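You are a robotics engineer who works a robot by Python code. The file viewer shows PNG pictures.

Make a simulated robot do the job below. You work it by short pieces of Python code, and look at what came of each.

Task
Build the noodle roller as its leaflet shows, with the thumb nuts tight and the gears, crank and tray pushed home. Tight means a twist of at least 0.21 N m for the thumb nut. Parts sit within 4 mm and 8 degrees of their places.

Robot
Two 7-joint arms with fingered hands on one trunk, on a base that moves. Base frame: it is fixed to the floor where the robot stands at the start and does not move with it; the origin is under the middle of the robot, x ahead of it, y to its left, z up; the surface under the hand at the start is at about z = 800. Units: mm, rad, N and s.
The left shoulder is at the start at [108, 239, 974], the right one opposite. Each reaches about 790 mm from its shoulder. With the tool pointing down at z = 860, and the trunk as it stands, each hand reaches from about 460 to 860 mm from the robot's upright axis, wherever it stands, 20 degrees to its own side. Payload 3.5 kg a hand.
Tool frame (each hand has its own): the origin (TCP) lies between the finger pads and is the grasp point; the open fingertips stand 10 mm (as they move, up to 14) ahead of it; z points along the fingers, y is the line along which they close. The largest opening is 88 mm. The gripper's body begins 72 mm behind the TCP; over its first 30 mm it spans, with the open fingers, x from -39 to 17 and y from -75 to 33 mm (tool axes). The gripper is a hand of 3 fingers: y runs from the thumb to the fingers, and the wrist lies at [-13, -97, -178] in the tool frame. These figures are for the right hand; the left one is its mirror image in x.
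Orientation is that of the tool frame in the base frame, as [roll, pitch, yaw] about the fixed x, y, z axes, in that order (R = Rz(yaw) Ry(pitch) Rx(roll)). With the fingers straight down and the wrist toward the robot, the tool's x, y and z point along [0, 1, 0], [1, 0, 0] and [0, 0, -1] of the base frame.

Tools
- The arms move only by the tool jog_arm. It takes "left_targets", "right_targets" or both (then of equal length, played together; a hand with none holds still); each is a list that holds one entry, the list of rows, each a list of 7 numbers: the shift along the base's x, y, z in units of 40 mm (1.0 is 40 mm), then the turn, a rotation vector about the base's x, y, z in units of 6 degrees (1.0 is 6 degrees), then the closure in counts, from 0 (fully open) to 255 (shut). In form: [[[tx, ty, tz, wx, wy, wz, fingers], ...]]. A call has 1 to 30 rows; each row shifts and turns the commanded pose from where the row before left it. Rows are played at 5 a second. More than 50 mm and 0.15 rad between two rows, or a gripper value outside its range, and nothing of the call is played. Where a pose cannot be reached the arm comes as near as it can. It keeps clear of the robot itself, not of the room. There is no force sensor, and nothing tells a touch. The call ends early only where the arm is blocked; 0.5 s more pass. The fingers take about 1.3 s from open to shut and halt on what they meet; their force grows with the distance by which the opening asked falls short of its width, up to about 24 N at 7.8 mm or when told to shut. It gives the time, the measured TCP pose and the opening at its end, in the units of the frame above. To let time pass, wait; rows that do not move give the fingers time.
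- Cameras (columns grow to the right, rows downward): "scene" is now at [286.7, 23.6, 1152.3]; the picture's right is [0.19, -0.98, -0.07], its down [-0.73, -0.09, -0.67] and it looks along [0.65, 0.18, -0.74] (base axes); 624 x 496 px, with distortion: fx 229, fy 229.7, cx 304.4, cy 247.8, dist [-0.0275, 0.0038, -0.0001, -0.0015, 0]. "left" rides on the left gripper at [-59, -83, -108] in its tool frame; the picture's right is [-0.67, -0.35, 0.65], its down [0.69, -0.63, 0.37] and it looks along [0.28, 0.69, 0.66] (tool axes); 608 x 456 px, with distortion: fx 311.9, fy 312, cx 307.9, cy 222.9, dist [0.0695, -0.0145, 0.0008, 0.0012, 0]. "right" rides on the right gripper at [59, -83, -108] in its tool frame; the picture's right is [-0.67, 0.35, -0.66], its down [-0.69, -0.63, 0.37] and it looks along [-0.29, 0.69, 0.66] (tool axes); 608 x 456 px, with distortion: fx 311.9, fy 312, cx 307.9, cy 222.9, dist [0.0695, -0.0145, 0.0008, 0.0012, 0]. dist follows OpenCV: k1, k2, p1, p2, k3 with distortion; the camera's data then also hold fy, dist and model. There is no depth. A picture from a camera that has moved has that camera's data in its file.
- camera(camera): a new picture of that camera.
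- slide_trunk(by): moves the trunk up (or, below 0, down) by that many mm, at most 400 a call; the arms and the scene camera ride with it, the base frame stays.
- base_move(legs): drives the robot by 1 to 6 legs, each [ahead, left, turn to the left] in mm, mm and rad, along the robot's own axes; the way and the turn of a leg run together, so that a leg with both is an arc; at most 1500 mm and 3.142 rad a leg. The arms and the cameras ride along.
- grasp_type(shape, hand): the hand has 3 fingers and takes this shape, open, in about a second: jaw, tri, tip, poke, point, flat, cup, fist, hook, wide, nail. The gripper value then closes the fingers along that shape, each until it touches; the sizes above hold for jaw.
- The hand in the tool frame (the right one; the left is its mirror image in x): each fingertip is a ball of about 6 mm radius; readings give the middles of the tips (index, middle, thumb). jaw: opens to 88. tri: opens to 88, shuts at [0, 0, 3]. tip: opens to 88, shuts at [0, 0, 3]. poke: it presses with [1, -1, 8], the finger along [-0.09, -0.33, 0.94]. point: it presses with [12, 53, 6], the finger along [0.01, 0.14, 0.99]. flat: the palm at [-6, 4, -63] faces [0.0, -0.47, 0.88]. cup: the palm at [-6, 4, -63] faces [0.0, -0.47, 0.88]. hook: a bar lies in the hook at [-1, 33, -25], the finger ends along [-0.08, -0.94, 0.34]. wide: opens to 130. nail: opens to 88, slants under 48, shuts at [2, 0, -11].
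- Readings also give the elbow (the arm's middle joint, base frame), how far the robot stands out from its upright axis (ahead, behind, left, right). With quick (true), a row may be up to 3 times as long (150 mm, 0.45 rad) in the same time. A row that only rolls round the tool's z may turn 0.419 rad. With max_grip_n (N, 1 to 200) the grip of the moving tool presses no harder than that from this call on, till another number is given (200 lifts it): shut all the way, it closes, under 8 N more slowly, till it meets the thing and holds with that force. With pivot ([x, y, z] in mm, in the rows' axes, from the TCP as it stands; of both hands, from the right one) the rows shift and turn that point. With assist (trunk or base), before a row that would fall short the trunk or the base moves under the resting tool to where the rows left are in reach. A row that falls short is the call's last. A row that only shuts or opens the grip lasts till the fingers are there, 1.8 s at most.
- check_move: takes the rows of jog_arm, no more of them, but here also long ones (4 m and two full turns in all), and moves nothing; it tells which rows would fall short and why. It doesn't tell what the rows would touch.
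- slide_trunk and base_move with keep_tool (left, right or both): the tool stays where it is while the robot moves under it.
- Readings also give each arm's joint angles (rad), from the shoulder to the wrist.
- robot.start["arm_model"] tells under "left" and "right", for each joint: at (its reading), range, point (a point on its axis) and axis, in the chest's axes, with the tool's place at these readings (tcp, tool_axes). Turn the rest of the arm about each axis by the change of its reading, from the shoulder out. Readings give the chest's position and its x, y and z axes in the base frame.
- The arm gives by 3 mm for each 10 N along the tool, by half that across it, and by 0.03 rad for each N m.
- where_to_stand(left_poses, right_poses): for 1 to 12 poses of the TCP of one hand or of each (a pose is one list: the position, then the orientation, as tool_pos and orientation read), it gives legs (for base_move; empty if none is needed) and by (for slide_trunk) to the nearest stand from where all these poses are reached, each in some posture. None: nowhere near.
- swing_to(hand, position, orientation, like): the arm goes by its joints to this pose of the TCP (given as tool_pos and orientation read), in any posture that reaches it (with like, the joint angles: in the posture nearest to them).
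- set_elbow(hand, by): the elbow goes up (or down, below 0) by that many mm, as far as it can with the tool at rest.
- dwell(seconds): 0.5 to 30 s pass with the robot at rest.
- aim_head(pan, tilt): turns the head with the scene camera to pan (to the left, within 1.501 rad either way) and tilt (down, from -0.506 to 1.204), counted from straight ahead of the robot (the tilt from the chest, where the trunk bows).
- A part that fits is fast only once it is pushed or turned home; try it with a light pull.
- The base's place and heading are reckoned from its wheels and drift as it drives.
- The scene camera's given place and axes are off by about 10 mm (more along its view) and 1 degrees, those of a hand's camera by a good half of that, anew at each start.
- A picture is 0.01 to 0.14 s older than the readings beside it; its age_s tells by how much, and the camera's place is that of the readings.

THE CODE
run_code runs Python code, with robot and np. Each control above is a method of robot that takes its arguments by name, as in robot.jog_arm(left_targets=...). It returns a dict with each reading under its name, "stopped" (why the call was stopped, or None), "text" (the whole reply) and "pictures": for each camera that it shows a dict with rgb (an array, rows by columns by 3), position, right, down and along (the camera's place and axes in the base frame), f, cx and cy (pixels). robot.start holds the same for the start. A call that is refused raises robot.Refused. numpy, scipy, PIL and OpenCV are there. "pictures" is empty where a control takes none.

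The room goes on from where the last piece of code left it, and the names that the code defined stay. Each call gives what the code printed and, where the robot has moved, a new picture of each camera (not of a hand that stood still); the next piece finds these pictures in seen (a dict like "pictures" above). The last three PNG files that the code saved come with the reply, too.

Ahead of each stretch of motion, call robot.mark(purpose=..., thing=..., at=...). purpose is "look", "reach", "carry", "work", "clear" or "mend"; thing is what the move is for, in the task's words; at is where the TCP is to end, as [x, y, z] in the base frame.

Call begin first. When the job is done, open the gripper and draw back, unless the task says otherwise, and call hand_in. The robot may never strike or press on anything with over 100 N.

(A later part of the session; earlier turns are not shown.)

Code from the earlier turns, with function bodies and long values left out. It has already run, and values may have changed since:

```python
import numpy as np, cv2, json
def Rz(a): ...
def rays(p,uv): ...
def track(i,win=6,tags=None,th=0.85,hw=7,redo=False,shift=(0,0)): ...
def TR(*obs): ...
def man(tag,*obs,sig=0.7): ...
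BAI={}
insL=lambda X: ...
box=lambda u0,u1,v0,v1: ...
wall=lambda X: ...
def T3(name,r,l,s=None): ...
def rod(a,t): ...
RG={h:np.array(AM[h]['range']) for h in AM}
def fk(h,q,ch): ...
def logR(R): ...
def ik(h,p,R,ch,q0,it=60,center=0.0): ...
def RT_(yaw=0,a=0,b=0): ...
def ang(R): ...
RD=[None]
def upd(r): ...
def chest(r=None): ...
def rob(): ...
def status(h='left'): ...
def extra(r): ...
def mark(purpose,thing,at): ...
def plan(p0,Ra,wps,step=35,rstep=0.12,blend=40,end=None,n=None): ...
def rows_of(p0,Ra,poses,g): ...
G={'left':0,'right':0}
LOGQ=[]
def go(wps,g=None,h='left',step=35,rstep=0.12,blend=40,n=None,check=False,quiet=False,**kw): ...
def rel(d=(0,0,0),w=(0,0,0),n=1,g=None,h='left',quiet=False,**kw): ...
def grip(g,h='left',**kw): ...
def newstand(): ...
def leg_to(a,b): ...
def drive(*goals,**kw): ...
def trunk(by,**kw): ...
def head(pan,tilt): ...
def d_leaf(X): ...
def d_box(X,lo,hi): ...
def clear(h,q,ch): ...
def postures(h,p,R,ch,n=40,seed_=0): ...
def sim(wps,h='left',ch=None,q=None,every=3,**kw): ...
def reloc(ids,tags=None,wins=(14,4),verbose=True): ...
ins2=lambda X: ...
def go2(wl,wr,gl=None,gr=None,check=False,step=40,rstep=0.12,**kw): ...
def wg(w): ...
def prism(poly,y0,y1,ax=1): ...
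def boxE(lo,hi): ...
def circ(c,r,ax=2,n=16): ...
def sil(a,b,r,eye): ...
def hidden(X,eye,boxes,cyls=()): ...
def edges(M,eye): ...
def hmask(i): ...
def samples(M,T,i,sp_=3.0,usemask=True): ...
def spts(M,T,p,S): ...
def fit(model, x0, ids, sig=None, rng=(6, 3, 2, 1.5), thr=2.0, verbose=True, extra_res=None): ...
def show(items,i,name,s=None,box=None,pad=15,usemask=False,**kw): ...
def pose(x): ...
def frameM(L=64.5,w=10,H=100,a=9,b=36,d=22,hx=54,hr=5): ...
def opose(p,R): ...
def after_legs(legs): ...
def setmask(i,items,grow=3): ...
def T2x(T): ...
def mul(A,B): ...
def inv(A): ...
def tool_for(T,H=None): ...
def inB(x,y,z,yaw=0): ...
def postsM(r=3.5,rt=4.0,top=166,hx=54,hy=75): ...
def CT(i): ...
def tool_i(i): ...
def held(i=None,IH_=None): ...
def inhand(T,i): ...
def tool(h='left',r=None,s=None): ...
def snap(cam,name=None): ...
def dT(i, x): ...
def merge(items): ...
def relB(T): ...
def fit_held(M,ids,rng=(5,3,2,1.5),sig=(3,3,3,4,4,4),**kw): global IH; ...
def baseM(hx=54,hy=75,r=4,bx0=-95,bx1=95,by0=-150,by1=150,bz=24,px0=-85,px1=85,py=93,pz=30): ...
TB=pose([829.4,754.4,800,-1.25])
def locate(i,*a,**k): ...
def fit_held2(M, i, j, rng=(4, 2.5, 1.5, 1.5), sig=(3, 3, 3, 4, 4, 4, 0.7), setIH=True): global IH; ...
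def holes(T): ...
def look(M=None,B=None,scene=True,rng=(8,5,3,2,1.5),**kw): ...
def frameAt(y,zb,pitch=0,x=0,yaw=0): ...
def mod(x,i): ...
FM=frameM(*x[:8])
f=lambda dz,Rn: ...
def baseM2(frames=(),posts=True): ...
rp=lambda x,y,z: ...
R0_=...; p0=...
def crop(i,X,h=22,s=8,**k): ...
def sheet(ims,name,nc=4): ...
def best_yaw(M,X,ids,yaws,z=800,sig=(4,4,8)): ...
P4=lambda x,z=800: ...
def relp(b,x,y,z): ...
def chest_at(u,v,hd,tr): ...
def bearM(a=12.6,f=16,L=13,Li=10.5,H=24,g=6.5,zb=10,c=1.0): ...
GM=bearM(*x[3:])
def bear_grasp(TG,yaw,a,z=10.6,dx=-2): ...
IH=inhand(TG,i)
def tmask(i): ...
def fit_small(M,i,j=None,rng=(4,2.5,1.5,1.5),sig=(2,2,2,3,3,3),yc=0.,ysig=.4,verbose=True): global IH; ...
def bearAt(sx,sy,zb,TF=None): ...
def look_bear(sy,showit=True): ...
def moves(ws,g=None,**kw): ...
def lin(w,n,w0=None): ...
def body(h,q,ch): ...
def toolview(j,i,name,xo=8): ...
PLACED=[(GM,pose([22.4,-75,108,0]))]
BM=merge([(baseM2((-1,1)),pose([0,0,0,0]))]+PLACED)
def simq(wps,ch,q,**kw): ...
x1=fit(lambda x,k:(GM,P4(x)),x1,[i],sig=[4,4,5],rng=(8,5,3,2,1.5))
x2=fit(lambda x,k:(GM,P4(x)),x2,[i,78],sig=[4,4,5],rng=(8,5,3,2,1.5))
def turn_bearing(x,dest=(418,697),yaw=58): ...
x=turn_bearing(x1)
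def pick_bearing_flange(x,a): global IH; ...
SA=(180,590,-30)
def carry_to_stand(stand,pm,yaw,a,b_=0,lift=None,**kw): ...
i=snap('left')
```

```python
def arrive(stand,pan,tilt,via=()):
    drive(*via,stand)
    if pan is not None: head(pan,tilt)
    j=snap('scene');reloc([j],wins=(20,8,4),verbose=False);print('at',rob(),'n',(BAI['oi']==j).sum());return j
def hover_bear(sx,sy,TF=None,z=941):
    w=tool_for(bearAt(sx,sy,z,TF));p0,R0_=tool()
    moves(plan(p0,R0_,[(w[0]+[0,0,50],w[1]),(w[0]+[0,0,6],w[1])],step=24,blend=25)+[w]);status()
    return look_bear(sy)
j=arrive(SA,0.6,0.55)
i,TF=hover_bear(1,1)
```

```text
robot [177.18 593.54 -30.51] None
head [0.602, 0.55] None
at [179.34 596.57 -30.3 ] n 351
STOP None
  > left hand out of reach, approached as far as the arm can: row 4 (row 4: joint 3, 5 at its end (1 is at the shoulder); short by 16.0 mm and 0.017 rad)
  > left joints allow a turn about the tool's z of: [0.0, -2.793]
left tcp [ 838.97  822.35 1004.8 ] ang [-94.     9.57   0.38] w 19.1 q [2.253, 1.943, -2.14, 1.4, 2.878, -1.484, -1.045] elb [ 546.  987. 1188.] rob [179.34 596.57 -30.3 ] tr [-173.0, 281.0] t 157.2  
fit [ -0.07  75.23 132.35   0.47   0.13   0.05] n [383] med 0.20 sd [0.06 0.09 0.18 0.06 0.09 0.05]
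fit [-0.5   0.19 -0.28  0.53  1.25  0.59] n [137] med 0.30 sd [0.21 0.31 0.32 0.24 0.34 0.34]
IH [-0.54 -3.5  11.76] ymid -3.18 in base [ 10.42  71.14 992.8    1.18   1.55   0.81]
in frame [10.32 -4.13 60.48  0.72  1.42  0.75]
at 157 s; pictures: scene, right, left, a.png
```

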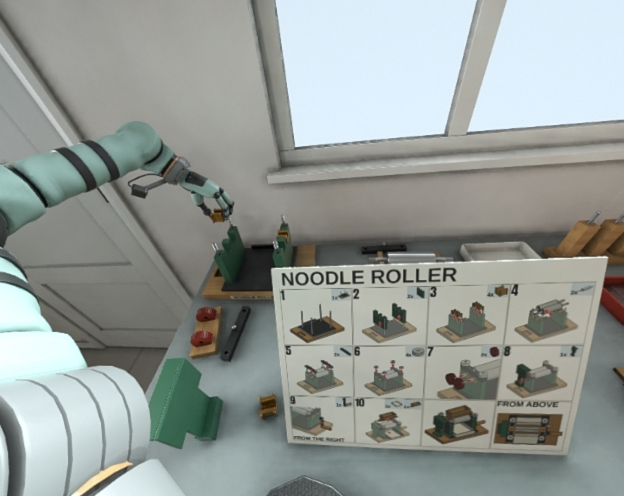

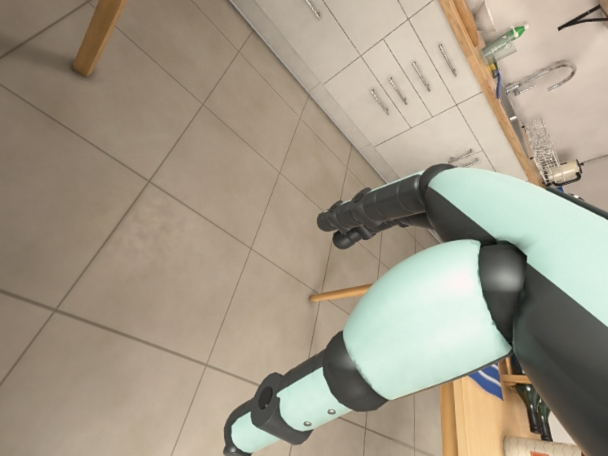

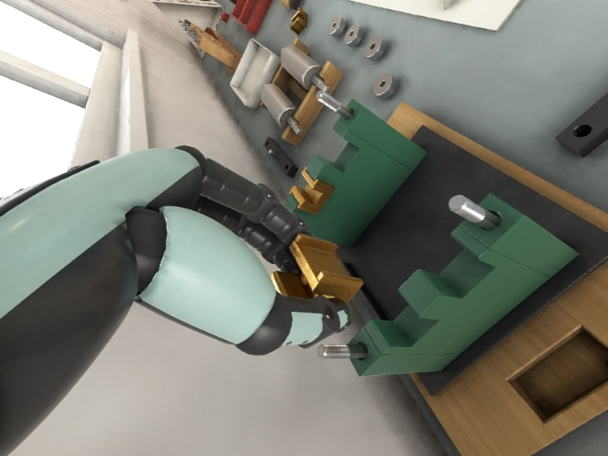

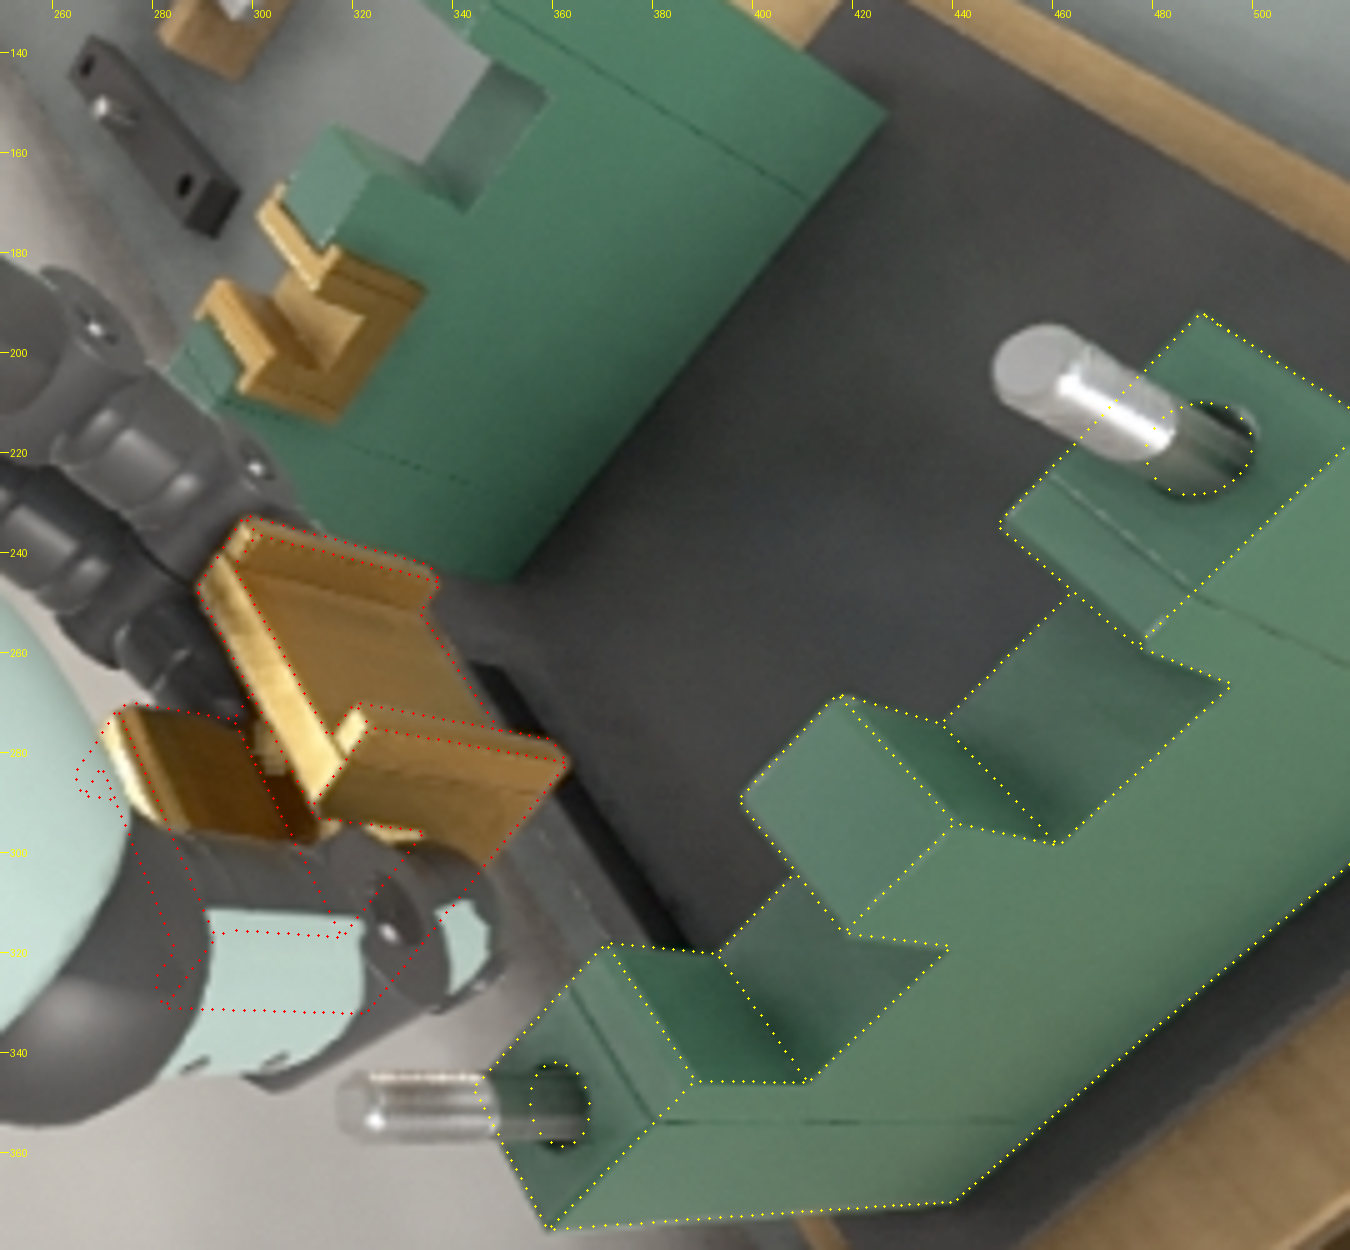

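```python
def manifold(p=None,R=None,q=None,ch=None,n=60,h='left',every=4,dirs=(1,-1)):
    ch=ch or chest();q0=np.array(RD[0][h+'_joint angles']) if q is None else q
    if p is None: p,R,_,_=fk(h,q0,ch)
    lo,hi=RG[h].T
    for s in dirs:
        q=ik(h,p,R,ch,q0)[0];prev=None;print('dir',s)
        for k in range(n):
            t,Rt,P,A=fk(h,q,ch);J=np.vstack([np.cross(A,t-P).T/300,A.T]);nv=np.linalg.svd(J)[2][-1]
            nv=nv*(np.sign(nv@prev) if prev is not None else s*np.sign(nv[0]));prev=nv
            qn,e=ik(h,p,R,ch,q+0.12*nv)
            if np.linalg.norm(qn-q)<0.03 or e>.5:break
            q=qn
            if k%every==every-1: print('  ',q,P[3].round(),'m %.2f'%np.minimum(q-lo,hi-q).min(),min(clear(h,q,ch).values()))
manifold()
w=tool_for(bearAt(1,1,941,TF));print(w[0],ang(w[1]))
```

```text
dir 1
dir -1
[851.32 826.   953.16] [-94.67  10.88  -0.26]
at 157 s; pictures: none, as the robot has not moved
```

```python
for pz in (w[0]+[0,0,50],w[0]-[0,0,33]):
    for q,e,m,c in sorted(postures('left',pz,w[1],chest(),60),key=lambda a:(a[0][5]>0,a[0][0]))[::2]: print(q,e.round(),round(m,2),min(c.values()))
    print()
print([np.array(l[1]) for l in LOGQ[-4:]])
```

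```text
[-0.31  2.2  -0.01  1.21 -2.83 -1.4  -1.43] [ 557.  940. 1237.] 0.03 93
[-0.31  2.19  0.    1.21 -2.84 -1.4  -1.43] [ 557.  941. 1236.] 0.02 93
[ 0.39  1.69 -0.01  1.27  2.75 -1.71 -0.85] [ 564.  990. 1126.] 0.11 92
[ 0.49  1.42  0.28  1.28  2.55 -2.06 -0.55] [ 582.  975. 1059.] 0.32 78
[ 0.69  1.13  0.55  1.29  2.56 -2.68 -0.09] [ 612.  923. 1003.] 0.18 44
[ 0.72  1.09  0.59  1.29  2.64 -2.84  0.04] [616. 913. 998.] 0.02 39
[ 1.95  0.66  1.89  1.32 -0.15 -2.78 -1.41] [ 666.  695. 1181.] 0.08 62
[-1.13  1.99  1.16  1.17 -0.98  1.49  1.12] [ 555.  972. 1189.] 0.02 93
[-0.41  2.44 -0.29  1.21 -0.04  1.45  0.62] [ 568.  886. 1269.] 0.12 93
[-0.37  2.37 -0.21  1.21 -0.17  1.41  0.71] [ 564.  904. 1262.] 0.2 93
[-0.32  2.26 -0.09  1.21 -0.37  1.39  0.85] [ 559.  928. 1247.] 0.31 93
[ 0.69  1.14  0.55  1.29 -2.83  2.67  0.8 ] [ 611.  924. 1004.] 0.04 44
[ 1.94  0.65  1.88  1.32  0.52  2.84 -0.77] [ 667.  694. 1176.] 0.02 59
[ 2.04  0.69  1.99  1.32  0.65  2.52 -0.51] [ 660.  701. 1204.] 0.34 79
[2.55 1.09 2.54 1.29 0.37 1.6  0.21] [ 605.  809. 1301.] 0.02 93
[ 2.56  1.86 -2.55  1.29 -0.99  1.45  1.12] [ 556.  973. 1201.] 0.02 93

[-0.73  2.17  0.26  1.23 -2.83 -1.21 -1.64] [ 574.  940. 1208.] 0.03 93
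[-0.7   2.21  0.17  1.24 -2.75 -1.21 -1.69] [ 576.  932. 1215.] 0.12 93
[ 0.29  1.45  0.14  1.32  2.49 -1.69 -0.86] [ 562.  992. 1053.] 0.37 77
[ 0.33  1.7  -0.24  1.32  2.76 -1.41 -1.13] [ 560.  993. 1120.] 0.11 91
[ 0.42  1.16  0.42  1.33  2.32 -2.11 -0.58] [575. 958. 986.] 0.54 45
[ 0.65  0.88  0.72  1.34  2.42 -2.84 -0.11] [601. 888. 939.] 0.02 -4
[ 1.72  0.58  1.92  1.36  0.1  -2.81 -1.43] [ 675.  689. 1107.] 0.05 22
[ 1.88  0.66  2.09  1.36 -0.49 -2.38 -1.84] [ 672.  698. 1154.] 0.47 48
[-0.71  2.48 -0.22  1.24  0.23  1.33  0.44] [ 596.  869. 1240.] 0.08 93
[ 0.33  1.7  -0.24  1.32 -1.18  1.4   1.21] [ 560.  993. 1120.] 0.86 91
[ 0.34  1.71 -0.26  1.32 -1.17  1.4   1.2 ] [ 560.  993. 1122.] 0.86 91
[ 0.55  1.8  -0.6   1.34 -0.99  1.31  1.15] [ 562.  987. 1147.] 0.77 93
[ 1.71  0.58  1.91  1.36  0.73  2.84 -0.81] [ 675.  689. 1105.] 0.02 21
[ 1.71  0.58  1.91  1.36  0.73  2.84 -0.81] [ 675.  689. 1105.] 0.02 21
[ 1.82  0.63  2.04  1.36  0.85  2.5  -0.57] [ 673.  693. 1138.] 0.36 38
[ 2.23  0.96  2.51  1.34  0.69  1.68 -0.07] [ 647.  768. 1243.] 0.05 93
[ 2.25  0.99  2.55  1.34  0.66  1.64 -0.03] [ 644.  776. 1248.] 0.02 93

[array([ 0.88,  1.29, -0.83,  1.96,  1.13, -1.32,  1.49]), array([ 1.07,  1.06, -0.98,  1.95,  1.48, -2.24,  2.73]), array([ 0.87,  1.37, -0.87,  1.98,  1.29, -0.92,  0.53]), array([ 1.48,  2.09, -1.31,  1.67,  2.88, -1.41, -0.89])]
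at 157 s; pictures: none, as the robot has not moved
```

```python
r=upd(robot.set_elbow(hand='left',by=-120));status();extra(r)
```

```text
left tcp [ 839.2  822.  1004.9] ang [-94.     9.57   0.38] w 19.1 q [2.274, 1.941, -2.159, 1.398, 2.878, -1.484, -1.045] elb [ 550.  987. 1188.] rob [179.34 596.57 -30.3 ] tr [-173.0, 281.0] t 157.7  
  > left hand out of reach, approached as far as the arm can: row 1
at 158 s; pictures: scene
```

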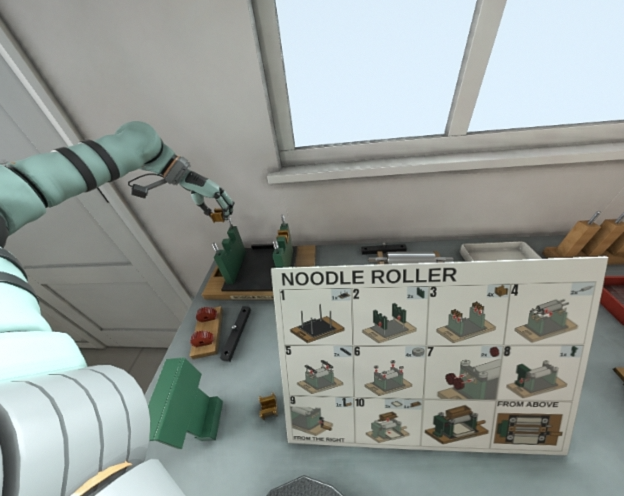

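```python
def simswing(q1,q0=None,ch=None,n=10,h='left'):
    ch=ch or chest();q0=np.array(RD[0][h+'_joint angles']) if q0 is None else q0
    for f in np.linspace(0,1,n+1):
        q=q0+(q1-q0)*f;t,R,P,A=fk(h,q,ch);print('  %.1f'%f,t.round(),'z-axis',R[:,2],'elb',P[3].round(),clear(h,q,ch))
pt=np.array([825,822,1030.])
for q_ in ([0.9,1.45,-0.2,1.4,2.5,-1.8,-0.6],):
    q1,e=ik('left',pt,w[1],chest(),np.array(q_));print(q1,e);simswing(q1)
```

```text
[ 0.1   1.71  0.35  1.38  2.75 -1.74 -0.75] 0.0006318065289646747
  0.0 [ 835.  822. 1009.] z-axis [ 0.17 -0.01 -0.99] elb [ 545.  986. 1189.] {'leaf': 183, 'wall': 108, 'sill': 122, 'table': 242, 'guard': 120}
  0.1 [ 840.  816. 1019.] z-axis [ 0.18  0.02 -0.98] elb [ 550.  982. 1192.] {'leaf': 180, 'wall': 104, 'sill': 116, 'table': 252, 'guard': 116}
  0.2 [ 843.  807. 1025.] z-axis [ 0.19  0.04 -0.98] elb [ 556.  977. 1192.] {'leaf': 177, 'wall': 101, 'sill': 110, 'table': 249, 'guard': 112}
  0.3 [ 845.  798. 1028.] z-axis [ 0.2   0.04 -0.98] elb [ 562.  974. 1189.] {'leaf': 176, 'wall': 99, 'sill': 105, 'table': 245, 'guard': 107}
  0.4 [ 845.  790. 1029.] z-axis [ 0.2   0.04 -0.98] elb [ 567.  972. 1183.] {'leaf': 175, 'wall': 98, 'sill': 100, 'table': 241, 'guard': 103}
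  0.5 [ 844.  784. 1027.] z-axis [ 0.2   0.04 -0.98] elb [ 570.  972. 1175.] {'leaf': 175, 'wall': 98, 'sill': 98, 'table': 237, 'guard': 100}
  0.6 [ 841.  781. 1025.] z-axis [ 0.19  0.03 -0.98] elb [ 572.  974. 1166.] {'leaf': 176, 'wall': 99, 'sill': 98, 'table': 234, 'guard': 97}
  0.7 [ 838.  783. 1024.] z-axis [ 0.19  0.01 -0.98] elb [ 570.  978. 1156.] {'leaf': 178, 'wall': 102, 'sill': 102, 'table': 232, 'guard': 95}
  0.8 [ 834.  791. 1023.] z-axis [ 0.18 -0.   -0.98] elb [ 565.  984. 1146.] {'leaf': 181, 'wall': 106, 'sill': 108, 'table': 230, 'guard': 94}
  0.9 [ 830.  804. 1025.] z-axis [ 0.18 -0.01 -0.98] elb [ 557.  992. 1138.] {'leaf': 185, 'wall': 112, 'sill': 119, 'table': 229, 'guard': 94}
  1.0 [ 825.  822. 1030.] z-axis [ 0.19 -0.02 -0.98] elb [ 546. 1002. 1133.] {'leaf': 189, 'wall': 120, 'sill': 136, 'table': 229, 'guard': 94}
at 158 s; pictures: none, as the robot has not moved
```

```python
def swing(p,R,like=None,h='left'):
    o=opose(p,R);kw={} if like is None else dict(like=[float(a) for a in like])
    r=upd(robot.swing_to(hand=h,position=o[:3],orientation=o[3:],**kw));status(h);extra(r);return r
swing([845,825,1010],w[1],[0.5,1.45,0.2,1.33,2.55,-2.0,-0.55])
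w=tool_for(bearAt(1,1,941,TF));p0,R0_=tool()
moves(plan(p0,R0_,[(w[0]+[0,0,6],w[1])],step=18)+[w]);status()
i,TF=look_bear(1)
```

```text
Traceback (most recent call last):
  File "code88", line 5, in <module>
    swing([845,825,1010],w[1],[0.5,1.45,0.2,1.33,2.55,-2.0,-0.55])
    ~~~~~^^^^^^^^^^^^^^^^^^^^^^^^^^^^^^^^^^^^^^^^^^^^^^^^^^^^^^^^^
  File "code88", line 4, in swing
    r=upd(robot.swing_to(hand=h,position=o[:3],orientation=o[3:],**kw));status(h);extra(r);return r
          ~~~~~~~~~~~~~~^^^^^^^^^^^^^^^^^^^^^^^^^^^^^^^^^^^^^^^^^^^^^^
Refused: it found no way there; nothing moved
at 158 s; pictures: scene
```

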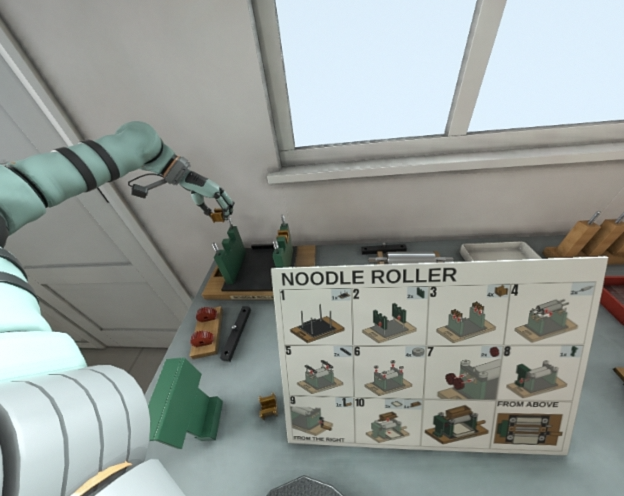

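```python
done=False
for pt in ([830,822,1040],[800,820,1060],[780,810,1090]):
    q1,e=ik('left',np.array(pt,float),w[1],chest(),np.array([0.9,1.4,0.0,1.4,2.5,-2.0,-0.5]));print(pt,q1,e)
    try:
        swing(pt,w[1],q1);done=True;break
    except robot.Refused as ex: print(ex)
```

```text
[830, 822, 1040] [ 0.37  1.55  0.33  1.35  2.66 -2.   -0.53] 0.053065113240652224
it found no way there; nothing moved
[800, 820, 1060] [ 0.2   1.56  0.54  1.47  2.7  -2.02 -0.42] 0.0238828456223149
it found no way there; nothing moved
[780, 810, 1090] [ 0.18  1.59  0.63  1.53  2.76 -2.07 -0.3 ] 9.908824051408477e-05
it found no way there; nothing moved
at 158 s; pictures: scene
```

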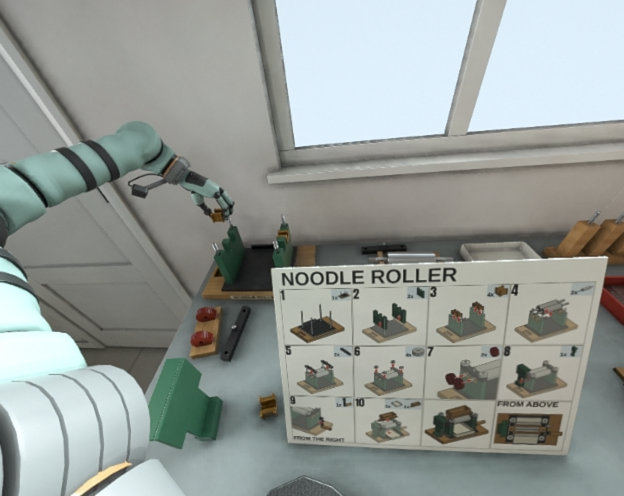

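```python
q0=np.array(RD[0]['left_joint angles'])
for wp in [([805,800,1035],RT_(-94,25)),([805,790,1035],RT_(-75,12)),([790,760,1030],RT_(-80,20))]:
    q=simq([wp],chest(),np.clip(q0,RG['left'][:,0]+.03,RG['left'][:,1]-.03));manifold(q=q,dirs=(-1,),every=6);go(wp,check=True)
```

```text
err 0.0 margins [0.84 0.4  0.59 0.72 0.07 1.42 1.96] {'leaf': 180, 'wall': 117, 'sill': 128, 'table': 242, 'guard': 116} end [ 2.05  2.17 -1.79  1.79  2.6  -1.21 -1.04] elb [ 489. 1022. 1175.]
dir -1
   [ 1.52  2.17 -1.38  1.79  2.76 -1.1  -1.19] [ 485. 1015. 1201.] m 0.11 106
4 rows
  > every row is in reach
  > left fingertips at the last pose, as now bent (base frame): [[619.0, 934.0, 1030.0], [632.0, 936.0, 1035.0], [619.0, 970.0, 1032.0]]
  err 0.0 margins [0.85 0.46 0.6  0.73 0.08 1.43 2.04] {'leaf': 179, 'wall': 116, 'sill': 124, 'table': 243, 'guard': 115} end [ 1.98  2.1  -1.7   1.78  2.49 -1.22 -0.53] elb [ 504. 1012. 1184.]
dir -1
   [ 1.44  2.11 -1.25  1.78  2.61 -1.13 -0.63] [ 500. 1007. 1204.] m 0.25 104
   [ 0.92  2.18 -0.85  1.76  2.78 -1.02 -0.79] [ 495.  995. 1233.] m 0.08 96
4 rows
  > every row is in reach
  > left fingertips at the last pose, as now bent (base frame): [[625.0, 924.0, 1031.0], [637.0, 931.0, 1033.0], [614.0, 958.0, 1032.0]]
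  err 0.0 margins [0.84 0.42 0.6  0.55 0.11 1.46 2.03] {'leaf': 179, 'wall': 120, 'sill': 124, 'table': 242, 'guard': 114} end [ 1.96  2.14 -1.67  1.97  2.33 -1.06 -0.56] elb [ 494. 1017. 1183.]
dir -1
   [ 1.43  2.15 -1.23  1.96  2.45 -0.94 -0.68] [ 489. 1011. 1207.] m 0.41 104
   [ 0.92  2.23 -0.85  1.94  2.66 -0.81 -0.88] [ 482.  995. 1242.] m 0.20 97
4 rows
  > every row is in reach
  > left fingertips at the last pose, as now bent (base frame): [[616.0, 891.0, 1025.0], [628.0, 897.0, 1029.0], [607.0, 927.0, 1027.0]]
at 158 s; pictures: scene
```

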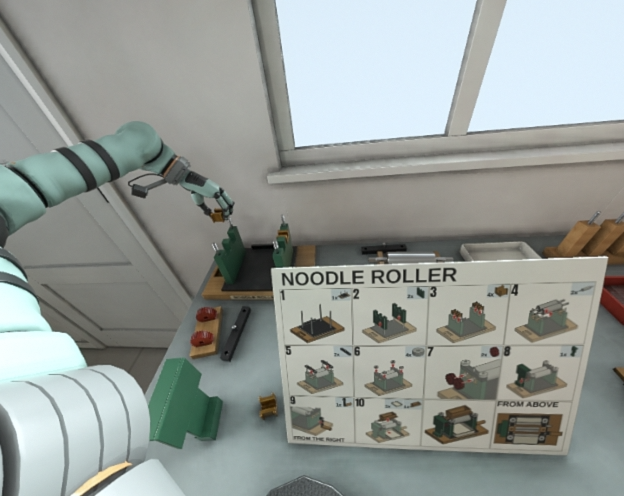

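```python
p,R=tool();q=np.clip(q0,RG['left'][:,0]+.03,RG['left'][:,1]-.03)
for hd in (-28,-25,-22,-19,-16,-13):
    ch=chest_at(182,594,hd,-173);q,e=ik('left',p,R,ch,q,center=.05);print(hd,q,round(e,1),fk('left',q,ch)[2][3].round())
q=sim([(w[0]+[0,0,30],w[1]),(w[0]-[0,0,33],w[1])],ch=ch,q=q,every=1)
```

```text
-28 [ 0.59  1.76 -0.29  1.33  2.8  -1.62 -0.88] 0.0 [ 554.  995. 1147.]
-25 [ 0.75  1.57 -0.23  1.31  2.64 -1.79 -0.7 ] 0.0 [ 563.  996. 1107.]
-22 [ 0.89  1.44 -0.25  1.28  2.57 -1.9  -0.61] 0.0 [ 568.  992. 1087.]
-19 [ 1.01  1.33 -0.29  1.24  2.52 -1.96 -0.56] 0.0 [ 570.  986. 1077.]
-16 [ 1.11  1.24 -0.33  1.19  2.48 -2.01 -0.54] 0.0 [ 571.  981. 1072.]
-13 [ 1.2   1.15 -0.37  1.13  2.44 -2.04 -0.54] 0.0 [ 570.  975. 1071.]
0 [846. 824. 992.] e 0.0 [ 1.18  1.12 -0.34  1.1   2.41 -2.04 -0.59] elb [ 572.  971. 1063.] {'leaf': 223, 'wall': 98, 'sill': 115, 'table': 207, 'guard': 92}
1 [851. 826. 964.] e 0.0 [ 1.13  1.08 -0.3   1.09  2.34 -2.   -0.66] elb [ 571.  968. 1045.] {'leaf': 220, 'wall': 93, 'sill': 114, 'table': 189, 'guard': 86}
2 [851. 826. 935.] e 0.0 [ 1.06  1.04 -0.26  1.1   2.29 -1.96 -0.71] elb [ 567.  968. 1027.] {'leaf': 219, 'wall': 93, 'sill': 116, 'table': 168, 'guard': 79}
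3 [851. 826. 920.] e 0.0 [ 1.03  1.02 -0.24  1.1   2.25 -1.95 -0.73] elb [ 565.  966. 1018.] {'leaf': 218, 'wall': 93, 'sill': 119, 'table': 153, 'guard': 75}
at 158 s; pictures: none, as the robot has not moved
```

```python
b=rob();drive((b[0],b[1],-16),keep_tool='left');status()
```

```text
robot [179.34 596.57 -30.01] None
  > cut short: leg 1
left tcp [ 838.44  822.26 1004.6 ] ang [-93.83   9.91   0.44] w 19.1 q [2.306, 1.941, -2.189, 1.407, 2.866, -1.468, -1.045] elb [ 546.  986. 1189.] rob [179.34 596.57 -30.01] tr [-173.0, 281.0] t 159.8
at 160 s; pictures: scene, right
```

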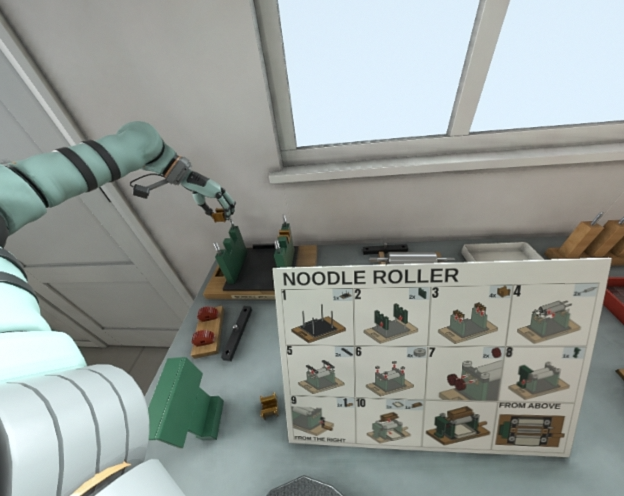

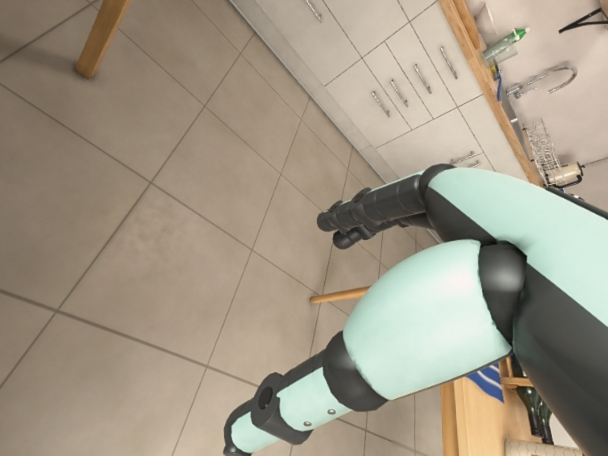

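```python
b=rob();j=arrive((b[0],b[1],-16),0.45,0.55);status()
for pt in ([840,832,1020],[820,840,1040],[790,850,1060]):
    q1,e=ik('left',np.array(pt,float),w[1],chest(),np.array([1.1,1.24,-0.33,1.2,2.48,-2.0,-0.54]));print(pt,q1,e)
    try:
        swing(pt,w[1],q1);break
    except robot.Refused as ex: print(ex)
```

```text
robot [179.8  591.37 -15.63] None
head [0.452, 0.55] None
at [179.85 591.37 -15.86] n 313
left tcp [ 766.54  973.02 1005.4 ] ang [-79.85   9.91   0.44] w 19.1 q [2.306, 1.941, -2.189, 1.407, 2.866, -1.468, -1.045] elb [ 441. 1063. 1189.] rob [179.85 591.37 -15.86] tr [-173.0, 281.0] t 162.3  
[840, 832, 1020] [ 1.15  1.25 -0.33  1.15  2.51 -2.05 -0.56] 0.0030488402201555983
it found no way there; nothing moved
[820, 840, 1040] [ 1.11  1.33 -0.31  1.24  2.59 -2.06 -0.51] 0.02734864496593741
it found no way there; nothing moved
[790, 850, 1060] [ 1.03  1.43 -0.25  1.36  2.68 -2.04 -0.46] 0.0006433729257698877
it found no way there; nothing moved
at 162 s; pictures: scene, right, left
```

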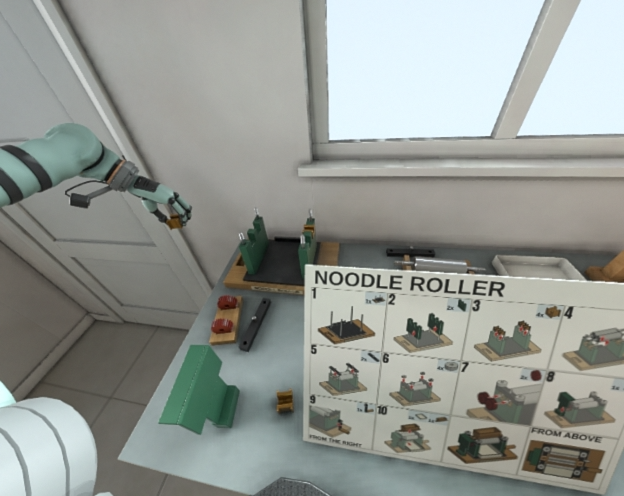

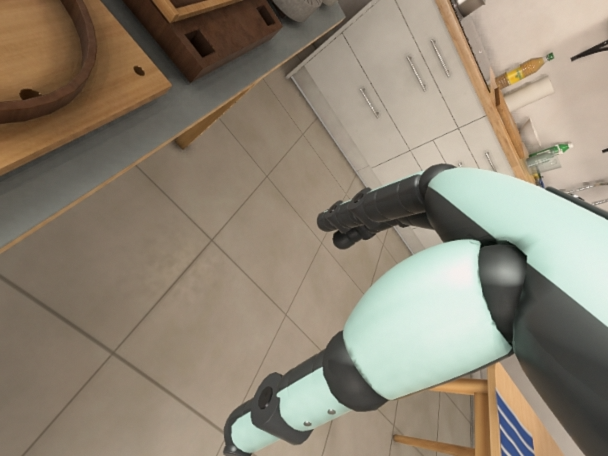

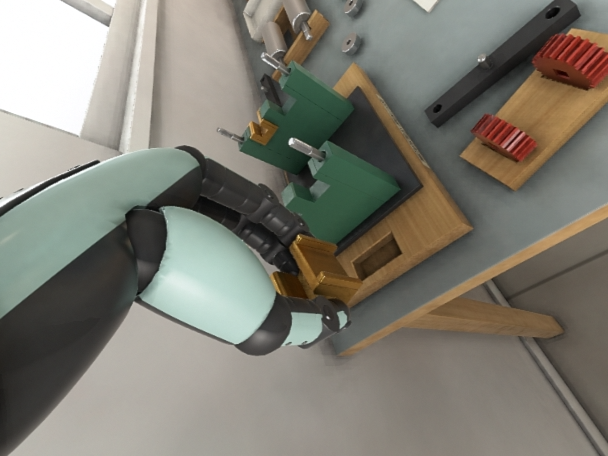

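```python
iG=snap('left');setmask(iG,[(GM,held(iG))]);locate(iG,BM);print(iG)
wh=tool_for(bearAt(1,1,941,TF));wl=tool_for(bearAt(1,1,908,TF))
go([([790,900,1015],RT_(-85,22)),([845,830,1005],RT_(-92,14)),wh,wl],check=True,step=25)
go([([845,830,1005],wh[1]),wh,wl],check=True,step=25)
```

```text
fit [ 0.03 -0.06 -0.11  0.07 -0.    0.06] n [630] med 0.30 sd [0.27 0.25 0.28 0.04 0.04 0.04]
87
12 rows
  > every row is in reach
  > left fingertips at the last pose, as now bent (base frame): [[655.0, 970.0, 917.0], [669.0, 973.0, 919.0], [655.0, 1006.0, 918.0]]
11 rows
  > left hand would fall short: row 2, 3 (row 2: joint 3, 5 at its end (1 is at the shoulder); short by 26.0 mm and 0.052 rad; another posture of the arm reaches the last pose; with assist the robot looks for a place from which the rows are in reach)
  > left fingertips at the last pose, as now bent (base frame): [[656.0, 970.0, 918.0], [669.0, 973.0, 919.0], [655.0, 1006.0, 918.0]]
at 162 s; pictures: scene
```

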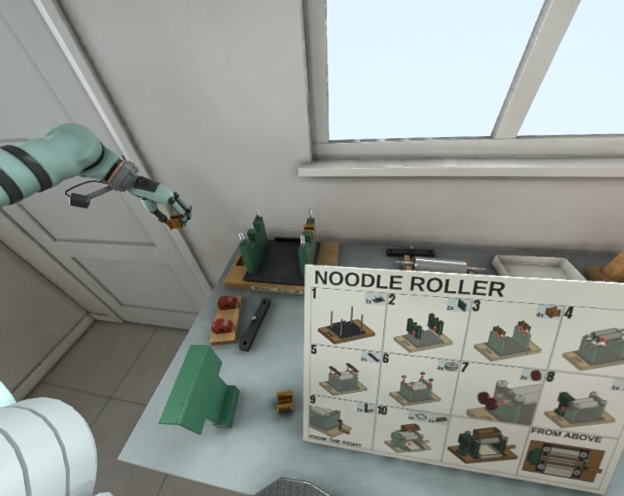

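```python
class Short(Exception): pass
_jog=robot.jog_arm
def safe_jog(**kw):
    a={k:v for k,v in kw.items() if k.endswith('_targets')}
    if any(np.abs(np.array(v[0])[:,:6]).max()>1e-6 for v in a.values()):
        c=robot.check_move(**a,**({'pivot':kw['pivot']} if 'pivot' in kw else {}))
        if 'every row is in reach' not in c['text']: extra(c);raise Short()
    return _jog(**kw)
s_=open('kin.py').read().replace('robot.jog_arm(','safe_jog(');open('kin.py','w').write(s_)
import re
for fn in ('go','rel','go2'):
    m=re.search(r'^def %s\(.*?(?=^\S)'%fn,s_+'\nX',re.S|re.M);exec(m.group(0))
def moves(ws,g=None,**kw):
    p0,R0_=tool();r=upd(safe_jog(left_targets=[rows_of(p0,R0_,ws,G['left'] if g is None else g)],**kw))
    if g is not None: G['left']=float(np.atleast_1d(g)[-1])
    if r['stopped'] or 'short' in r['text']: print('STOP',r['stopped']);extra(r)
    return r
p0,R0_=tool()
moves(plan(p0,R0_,[([790,900,1020],RT_(-85,22)),([847,828,1008],RT_(-92,14)),(wh[0]+[0,0,6],wh[1])],step=22,blend=25)+[wh]);status()
i,TF=look_bear(1)
```

```text
left tcp [850.16 825.75 953.8 ] ang [-94.63  11.06  -0.26] w 19.0 q [1.597, 1.485, -1.457, 1.216, 2.848, -1.4, -1.133] elb [ 556.  996. 1151.] rob [179.85 591.37 -15.86] tr [-173.0, 281.0] t 165.5  
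fit [  0.04  75.22 131.92   0.3    0.11  -0.17] n [393] med 0.17 sd [0.04 0.08 0.12 0.06 0.06 0.04]
fit [ 1.01 -0.23 -0.15 -1.13  0.11  0.7 ] n [138] med 0.25 sd [0.22 0.3  0.3  0.23 0.31 0.32]
IH [ 0.44 -3.34 12.1 ] ymid -3.22 in base [ 22.32  74.92 940.51  -0.9    0.2    0.55]
in frame [22.27 -0.44  8.63 -1.21  0.09  0.72]
at 166 s; pictures: scene, left, a.png
```

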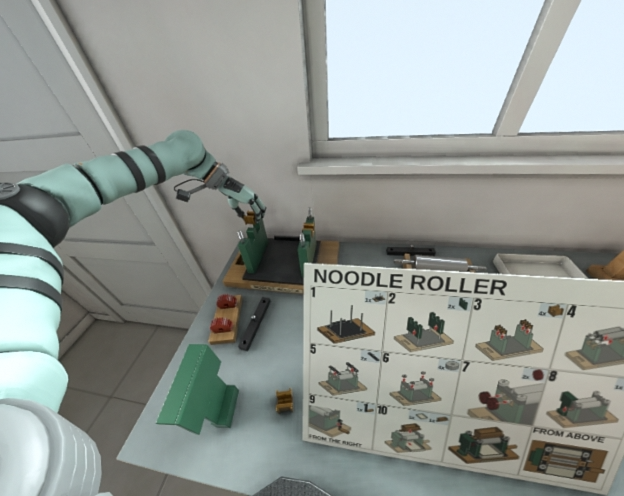

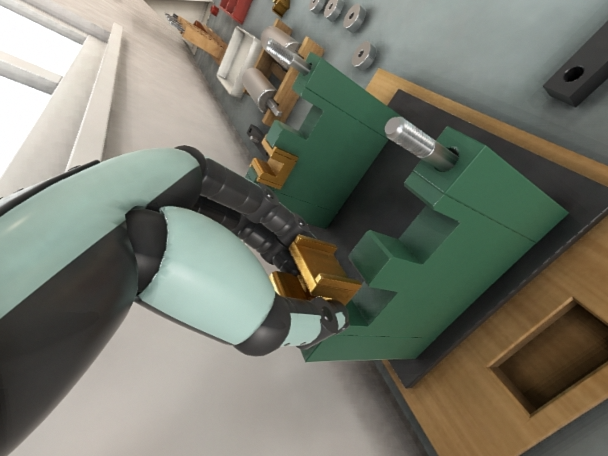

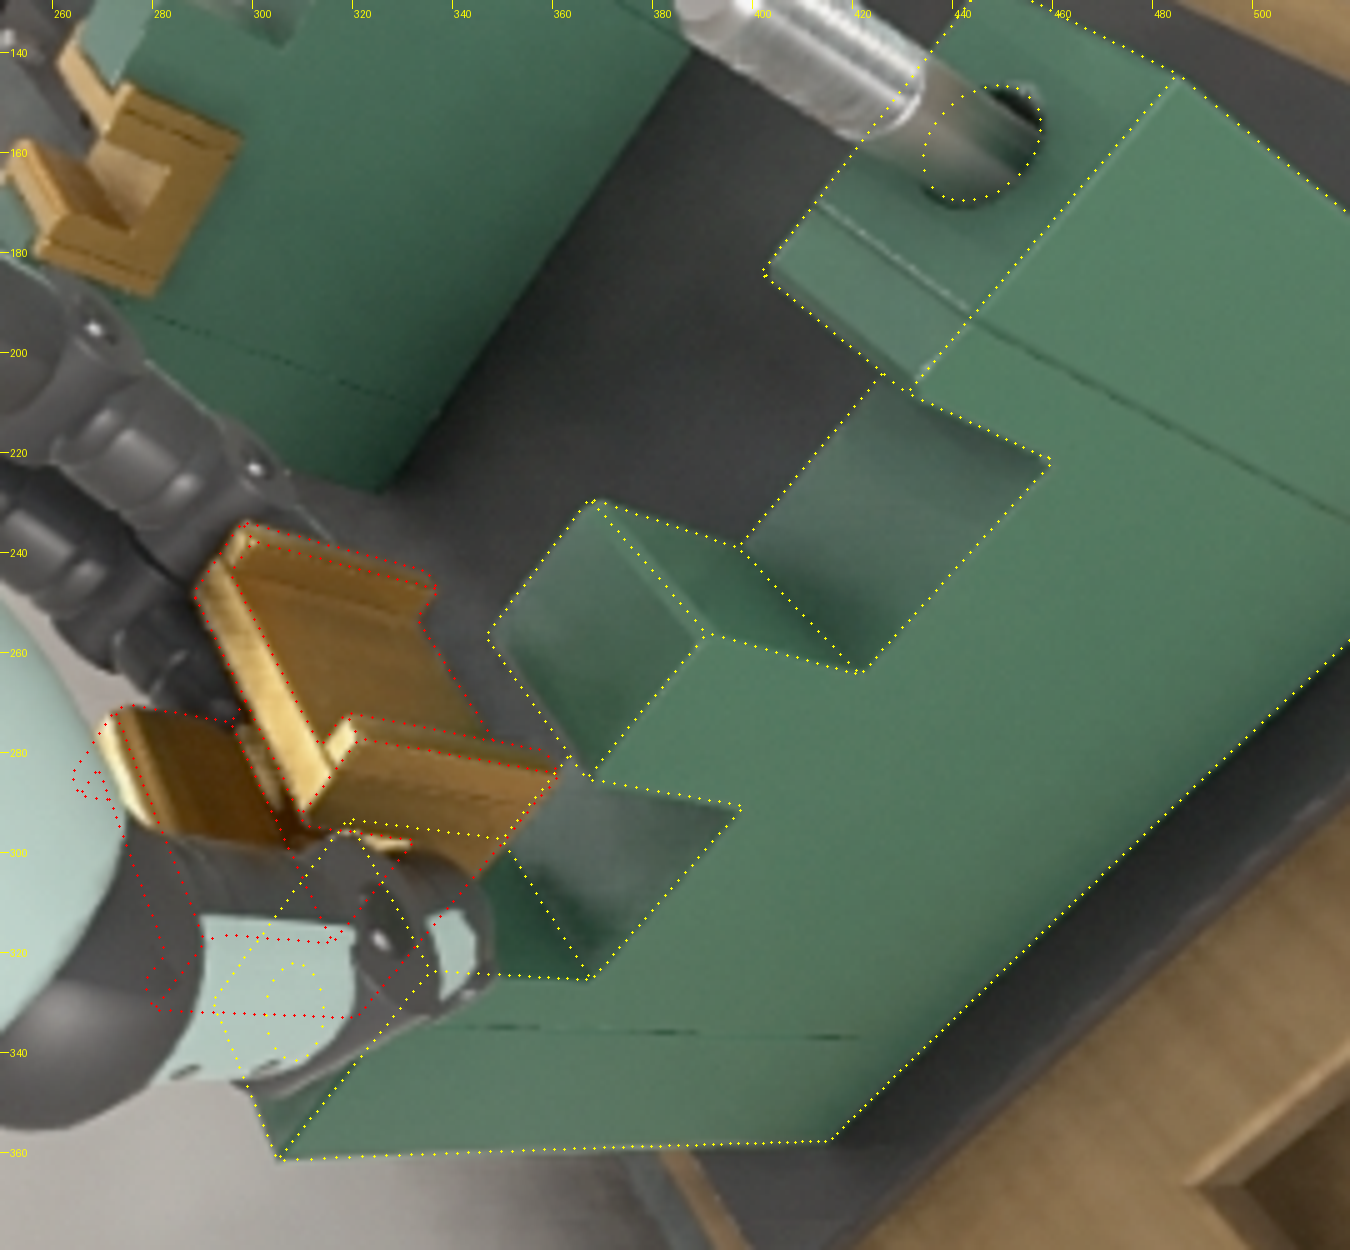

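```python
def insert_bear(sx,sy,TF):
    w1=tool_for(bearAt(sx,sy,934.5,TF));w2=tool_for(bearAt(sx,sy,927.5,TF));moves(lin(w1,2)+lin(w2,3,w1))
    i,TF=look_bear(sy,False);e=T2x(mul(inv(TF),held(i)))
    if e[2]<-2.5:
        w=tool_for(bearAt(sx,sy,908.3,TF));moves(lin(w,4));print('aim',w[0]);status();return True
    show([(GM,held(i)),(FM,TF)],i,'a.png',box=(250,130,520,380),s=5,gamma=.75);return False
ok=insert_bear(1,1,TF)
```

```text
fit [  0.04  75.24 131.87   0.28   0.12  -0.13] n [376] med 0.14 sd [0.04 0.08 0.12 0.05 0.05 0.04]
fit [ 0.17 -0.11 -0.19  0.32 -0.12  0.09] n [131] med 0.25 sd [0.24 0.32 0.31 0.24 0.32 0.36]
IH [ 0.57 -3.25 12.33] ymid -3.22 in base [ 22.74  75.04 928.34   0.42   0.04  -0.15]
in frame [22.7  -0.3  -3.48  0.14 -0.09 -0.02]
aim [850.23 826.42 920.38]
left tcp [850.67 825.75 920.5 ] ang [-93.66  11.12  -1.01] w 19.0 q [1.299, 1.436, -1.103, 1.218, 2.7, -1.4, -1.086] elb [ 554. 1005. 1112.] rob [179.85 591.37 -15.86] tr [-173.0, 281.0] t 168.3
at 168 s; pictures: scene, left
```

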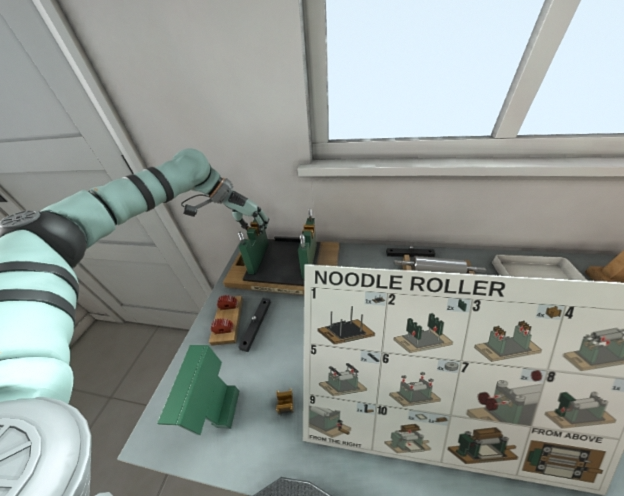

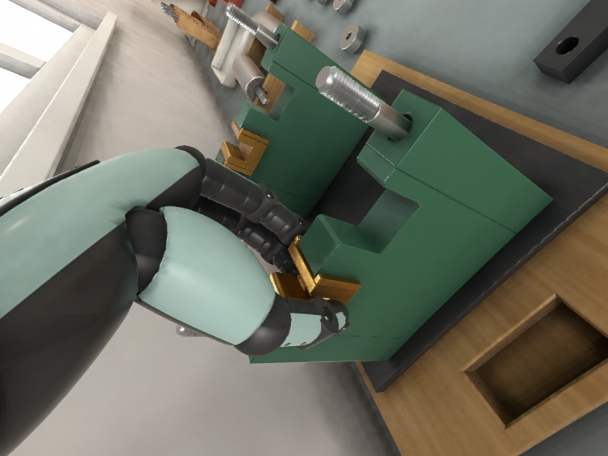

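```python
mark("clear","bearing",[790,740,1020])
grip(wg(42),quiet=True)
SB=(-80,370,5)
carry_to_stand(SB,[440,720,1020],-10,0,lift=75,g=wg(42))
PLACED.append((GM,pose([22.4,75,108,0])));BM=merge([(baseM2((-1,1)),pose([0,0,0,0]))]+PLACED)
i=snap('left');locate(i,BM);show([(BM,TB)],i,'a.png',s=2.5)
mark("reach","bearing",[490,676,816])
j=arrive(SB,0.55,0.75);status()
go([([455,690,960],RT_(5,0)),([474,676,880],RT_(14.9,0))],g=wg(52),step=25)
i=snap('left');reloc([i],wins=(6,4),verbose=False)
x2=fit(lambda x,k:(GM,P4(x)),x2,[i],sig=[4,4,5],rng=(8,5,3,2,1.5))
```

```text
left tcp [ 791.54  734.32 1021.6 ] ang [-30.69  -0.17  -0.09] w 41.7 q [1.737, 1.62, -1.307, 1.908, 1.899, -1.196, 0.838] elb [ 525. 1011. 1185.] rob [179.85 591.37 -15.86] tr [-173.0, 281.0] t 172.9  
fit [ 0.41 -0.13 -0.12  0.11  0.11 -0.02] n [918] med 0.35 sd [0.19 0.18 0.13 0.04 0.04 0.03]
robot [-80.09 374.69   5.51] None
head [0.548, 0.75] None
at [-84.01 373.71   5.6 ] n 330
left tcp [ 436.41  724.35 1021.2 ] ang [-9.17 -0.11 -0.09] w 41.7 q [1.735, 1.621, -1.306, 1.909, 1.899, -1.194, 0.834] elb [  87.  887. 1186.] rob [-84.01 373.71   5.6 ] tr [-170.0, 284.0] t 176.7  
left tcp [473.15 678.03 879.1 ] ang [14.84  0.17  0.09] w 51.2 q [1.574, 1.288, -1.447, 1.911, 1.33, -1.299, 1.719] elb [ 167.  857. 1129.] rob [-84.01 373.71   5.6 ] tr [-170.0, 284.0] t 178.7  
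fit [489.52 678.41  14.78] n [165] med 0.24 sd [0.08 0.08 0.29]
at 179 s; pictures: scene, right, left, a.png
```

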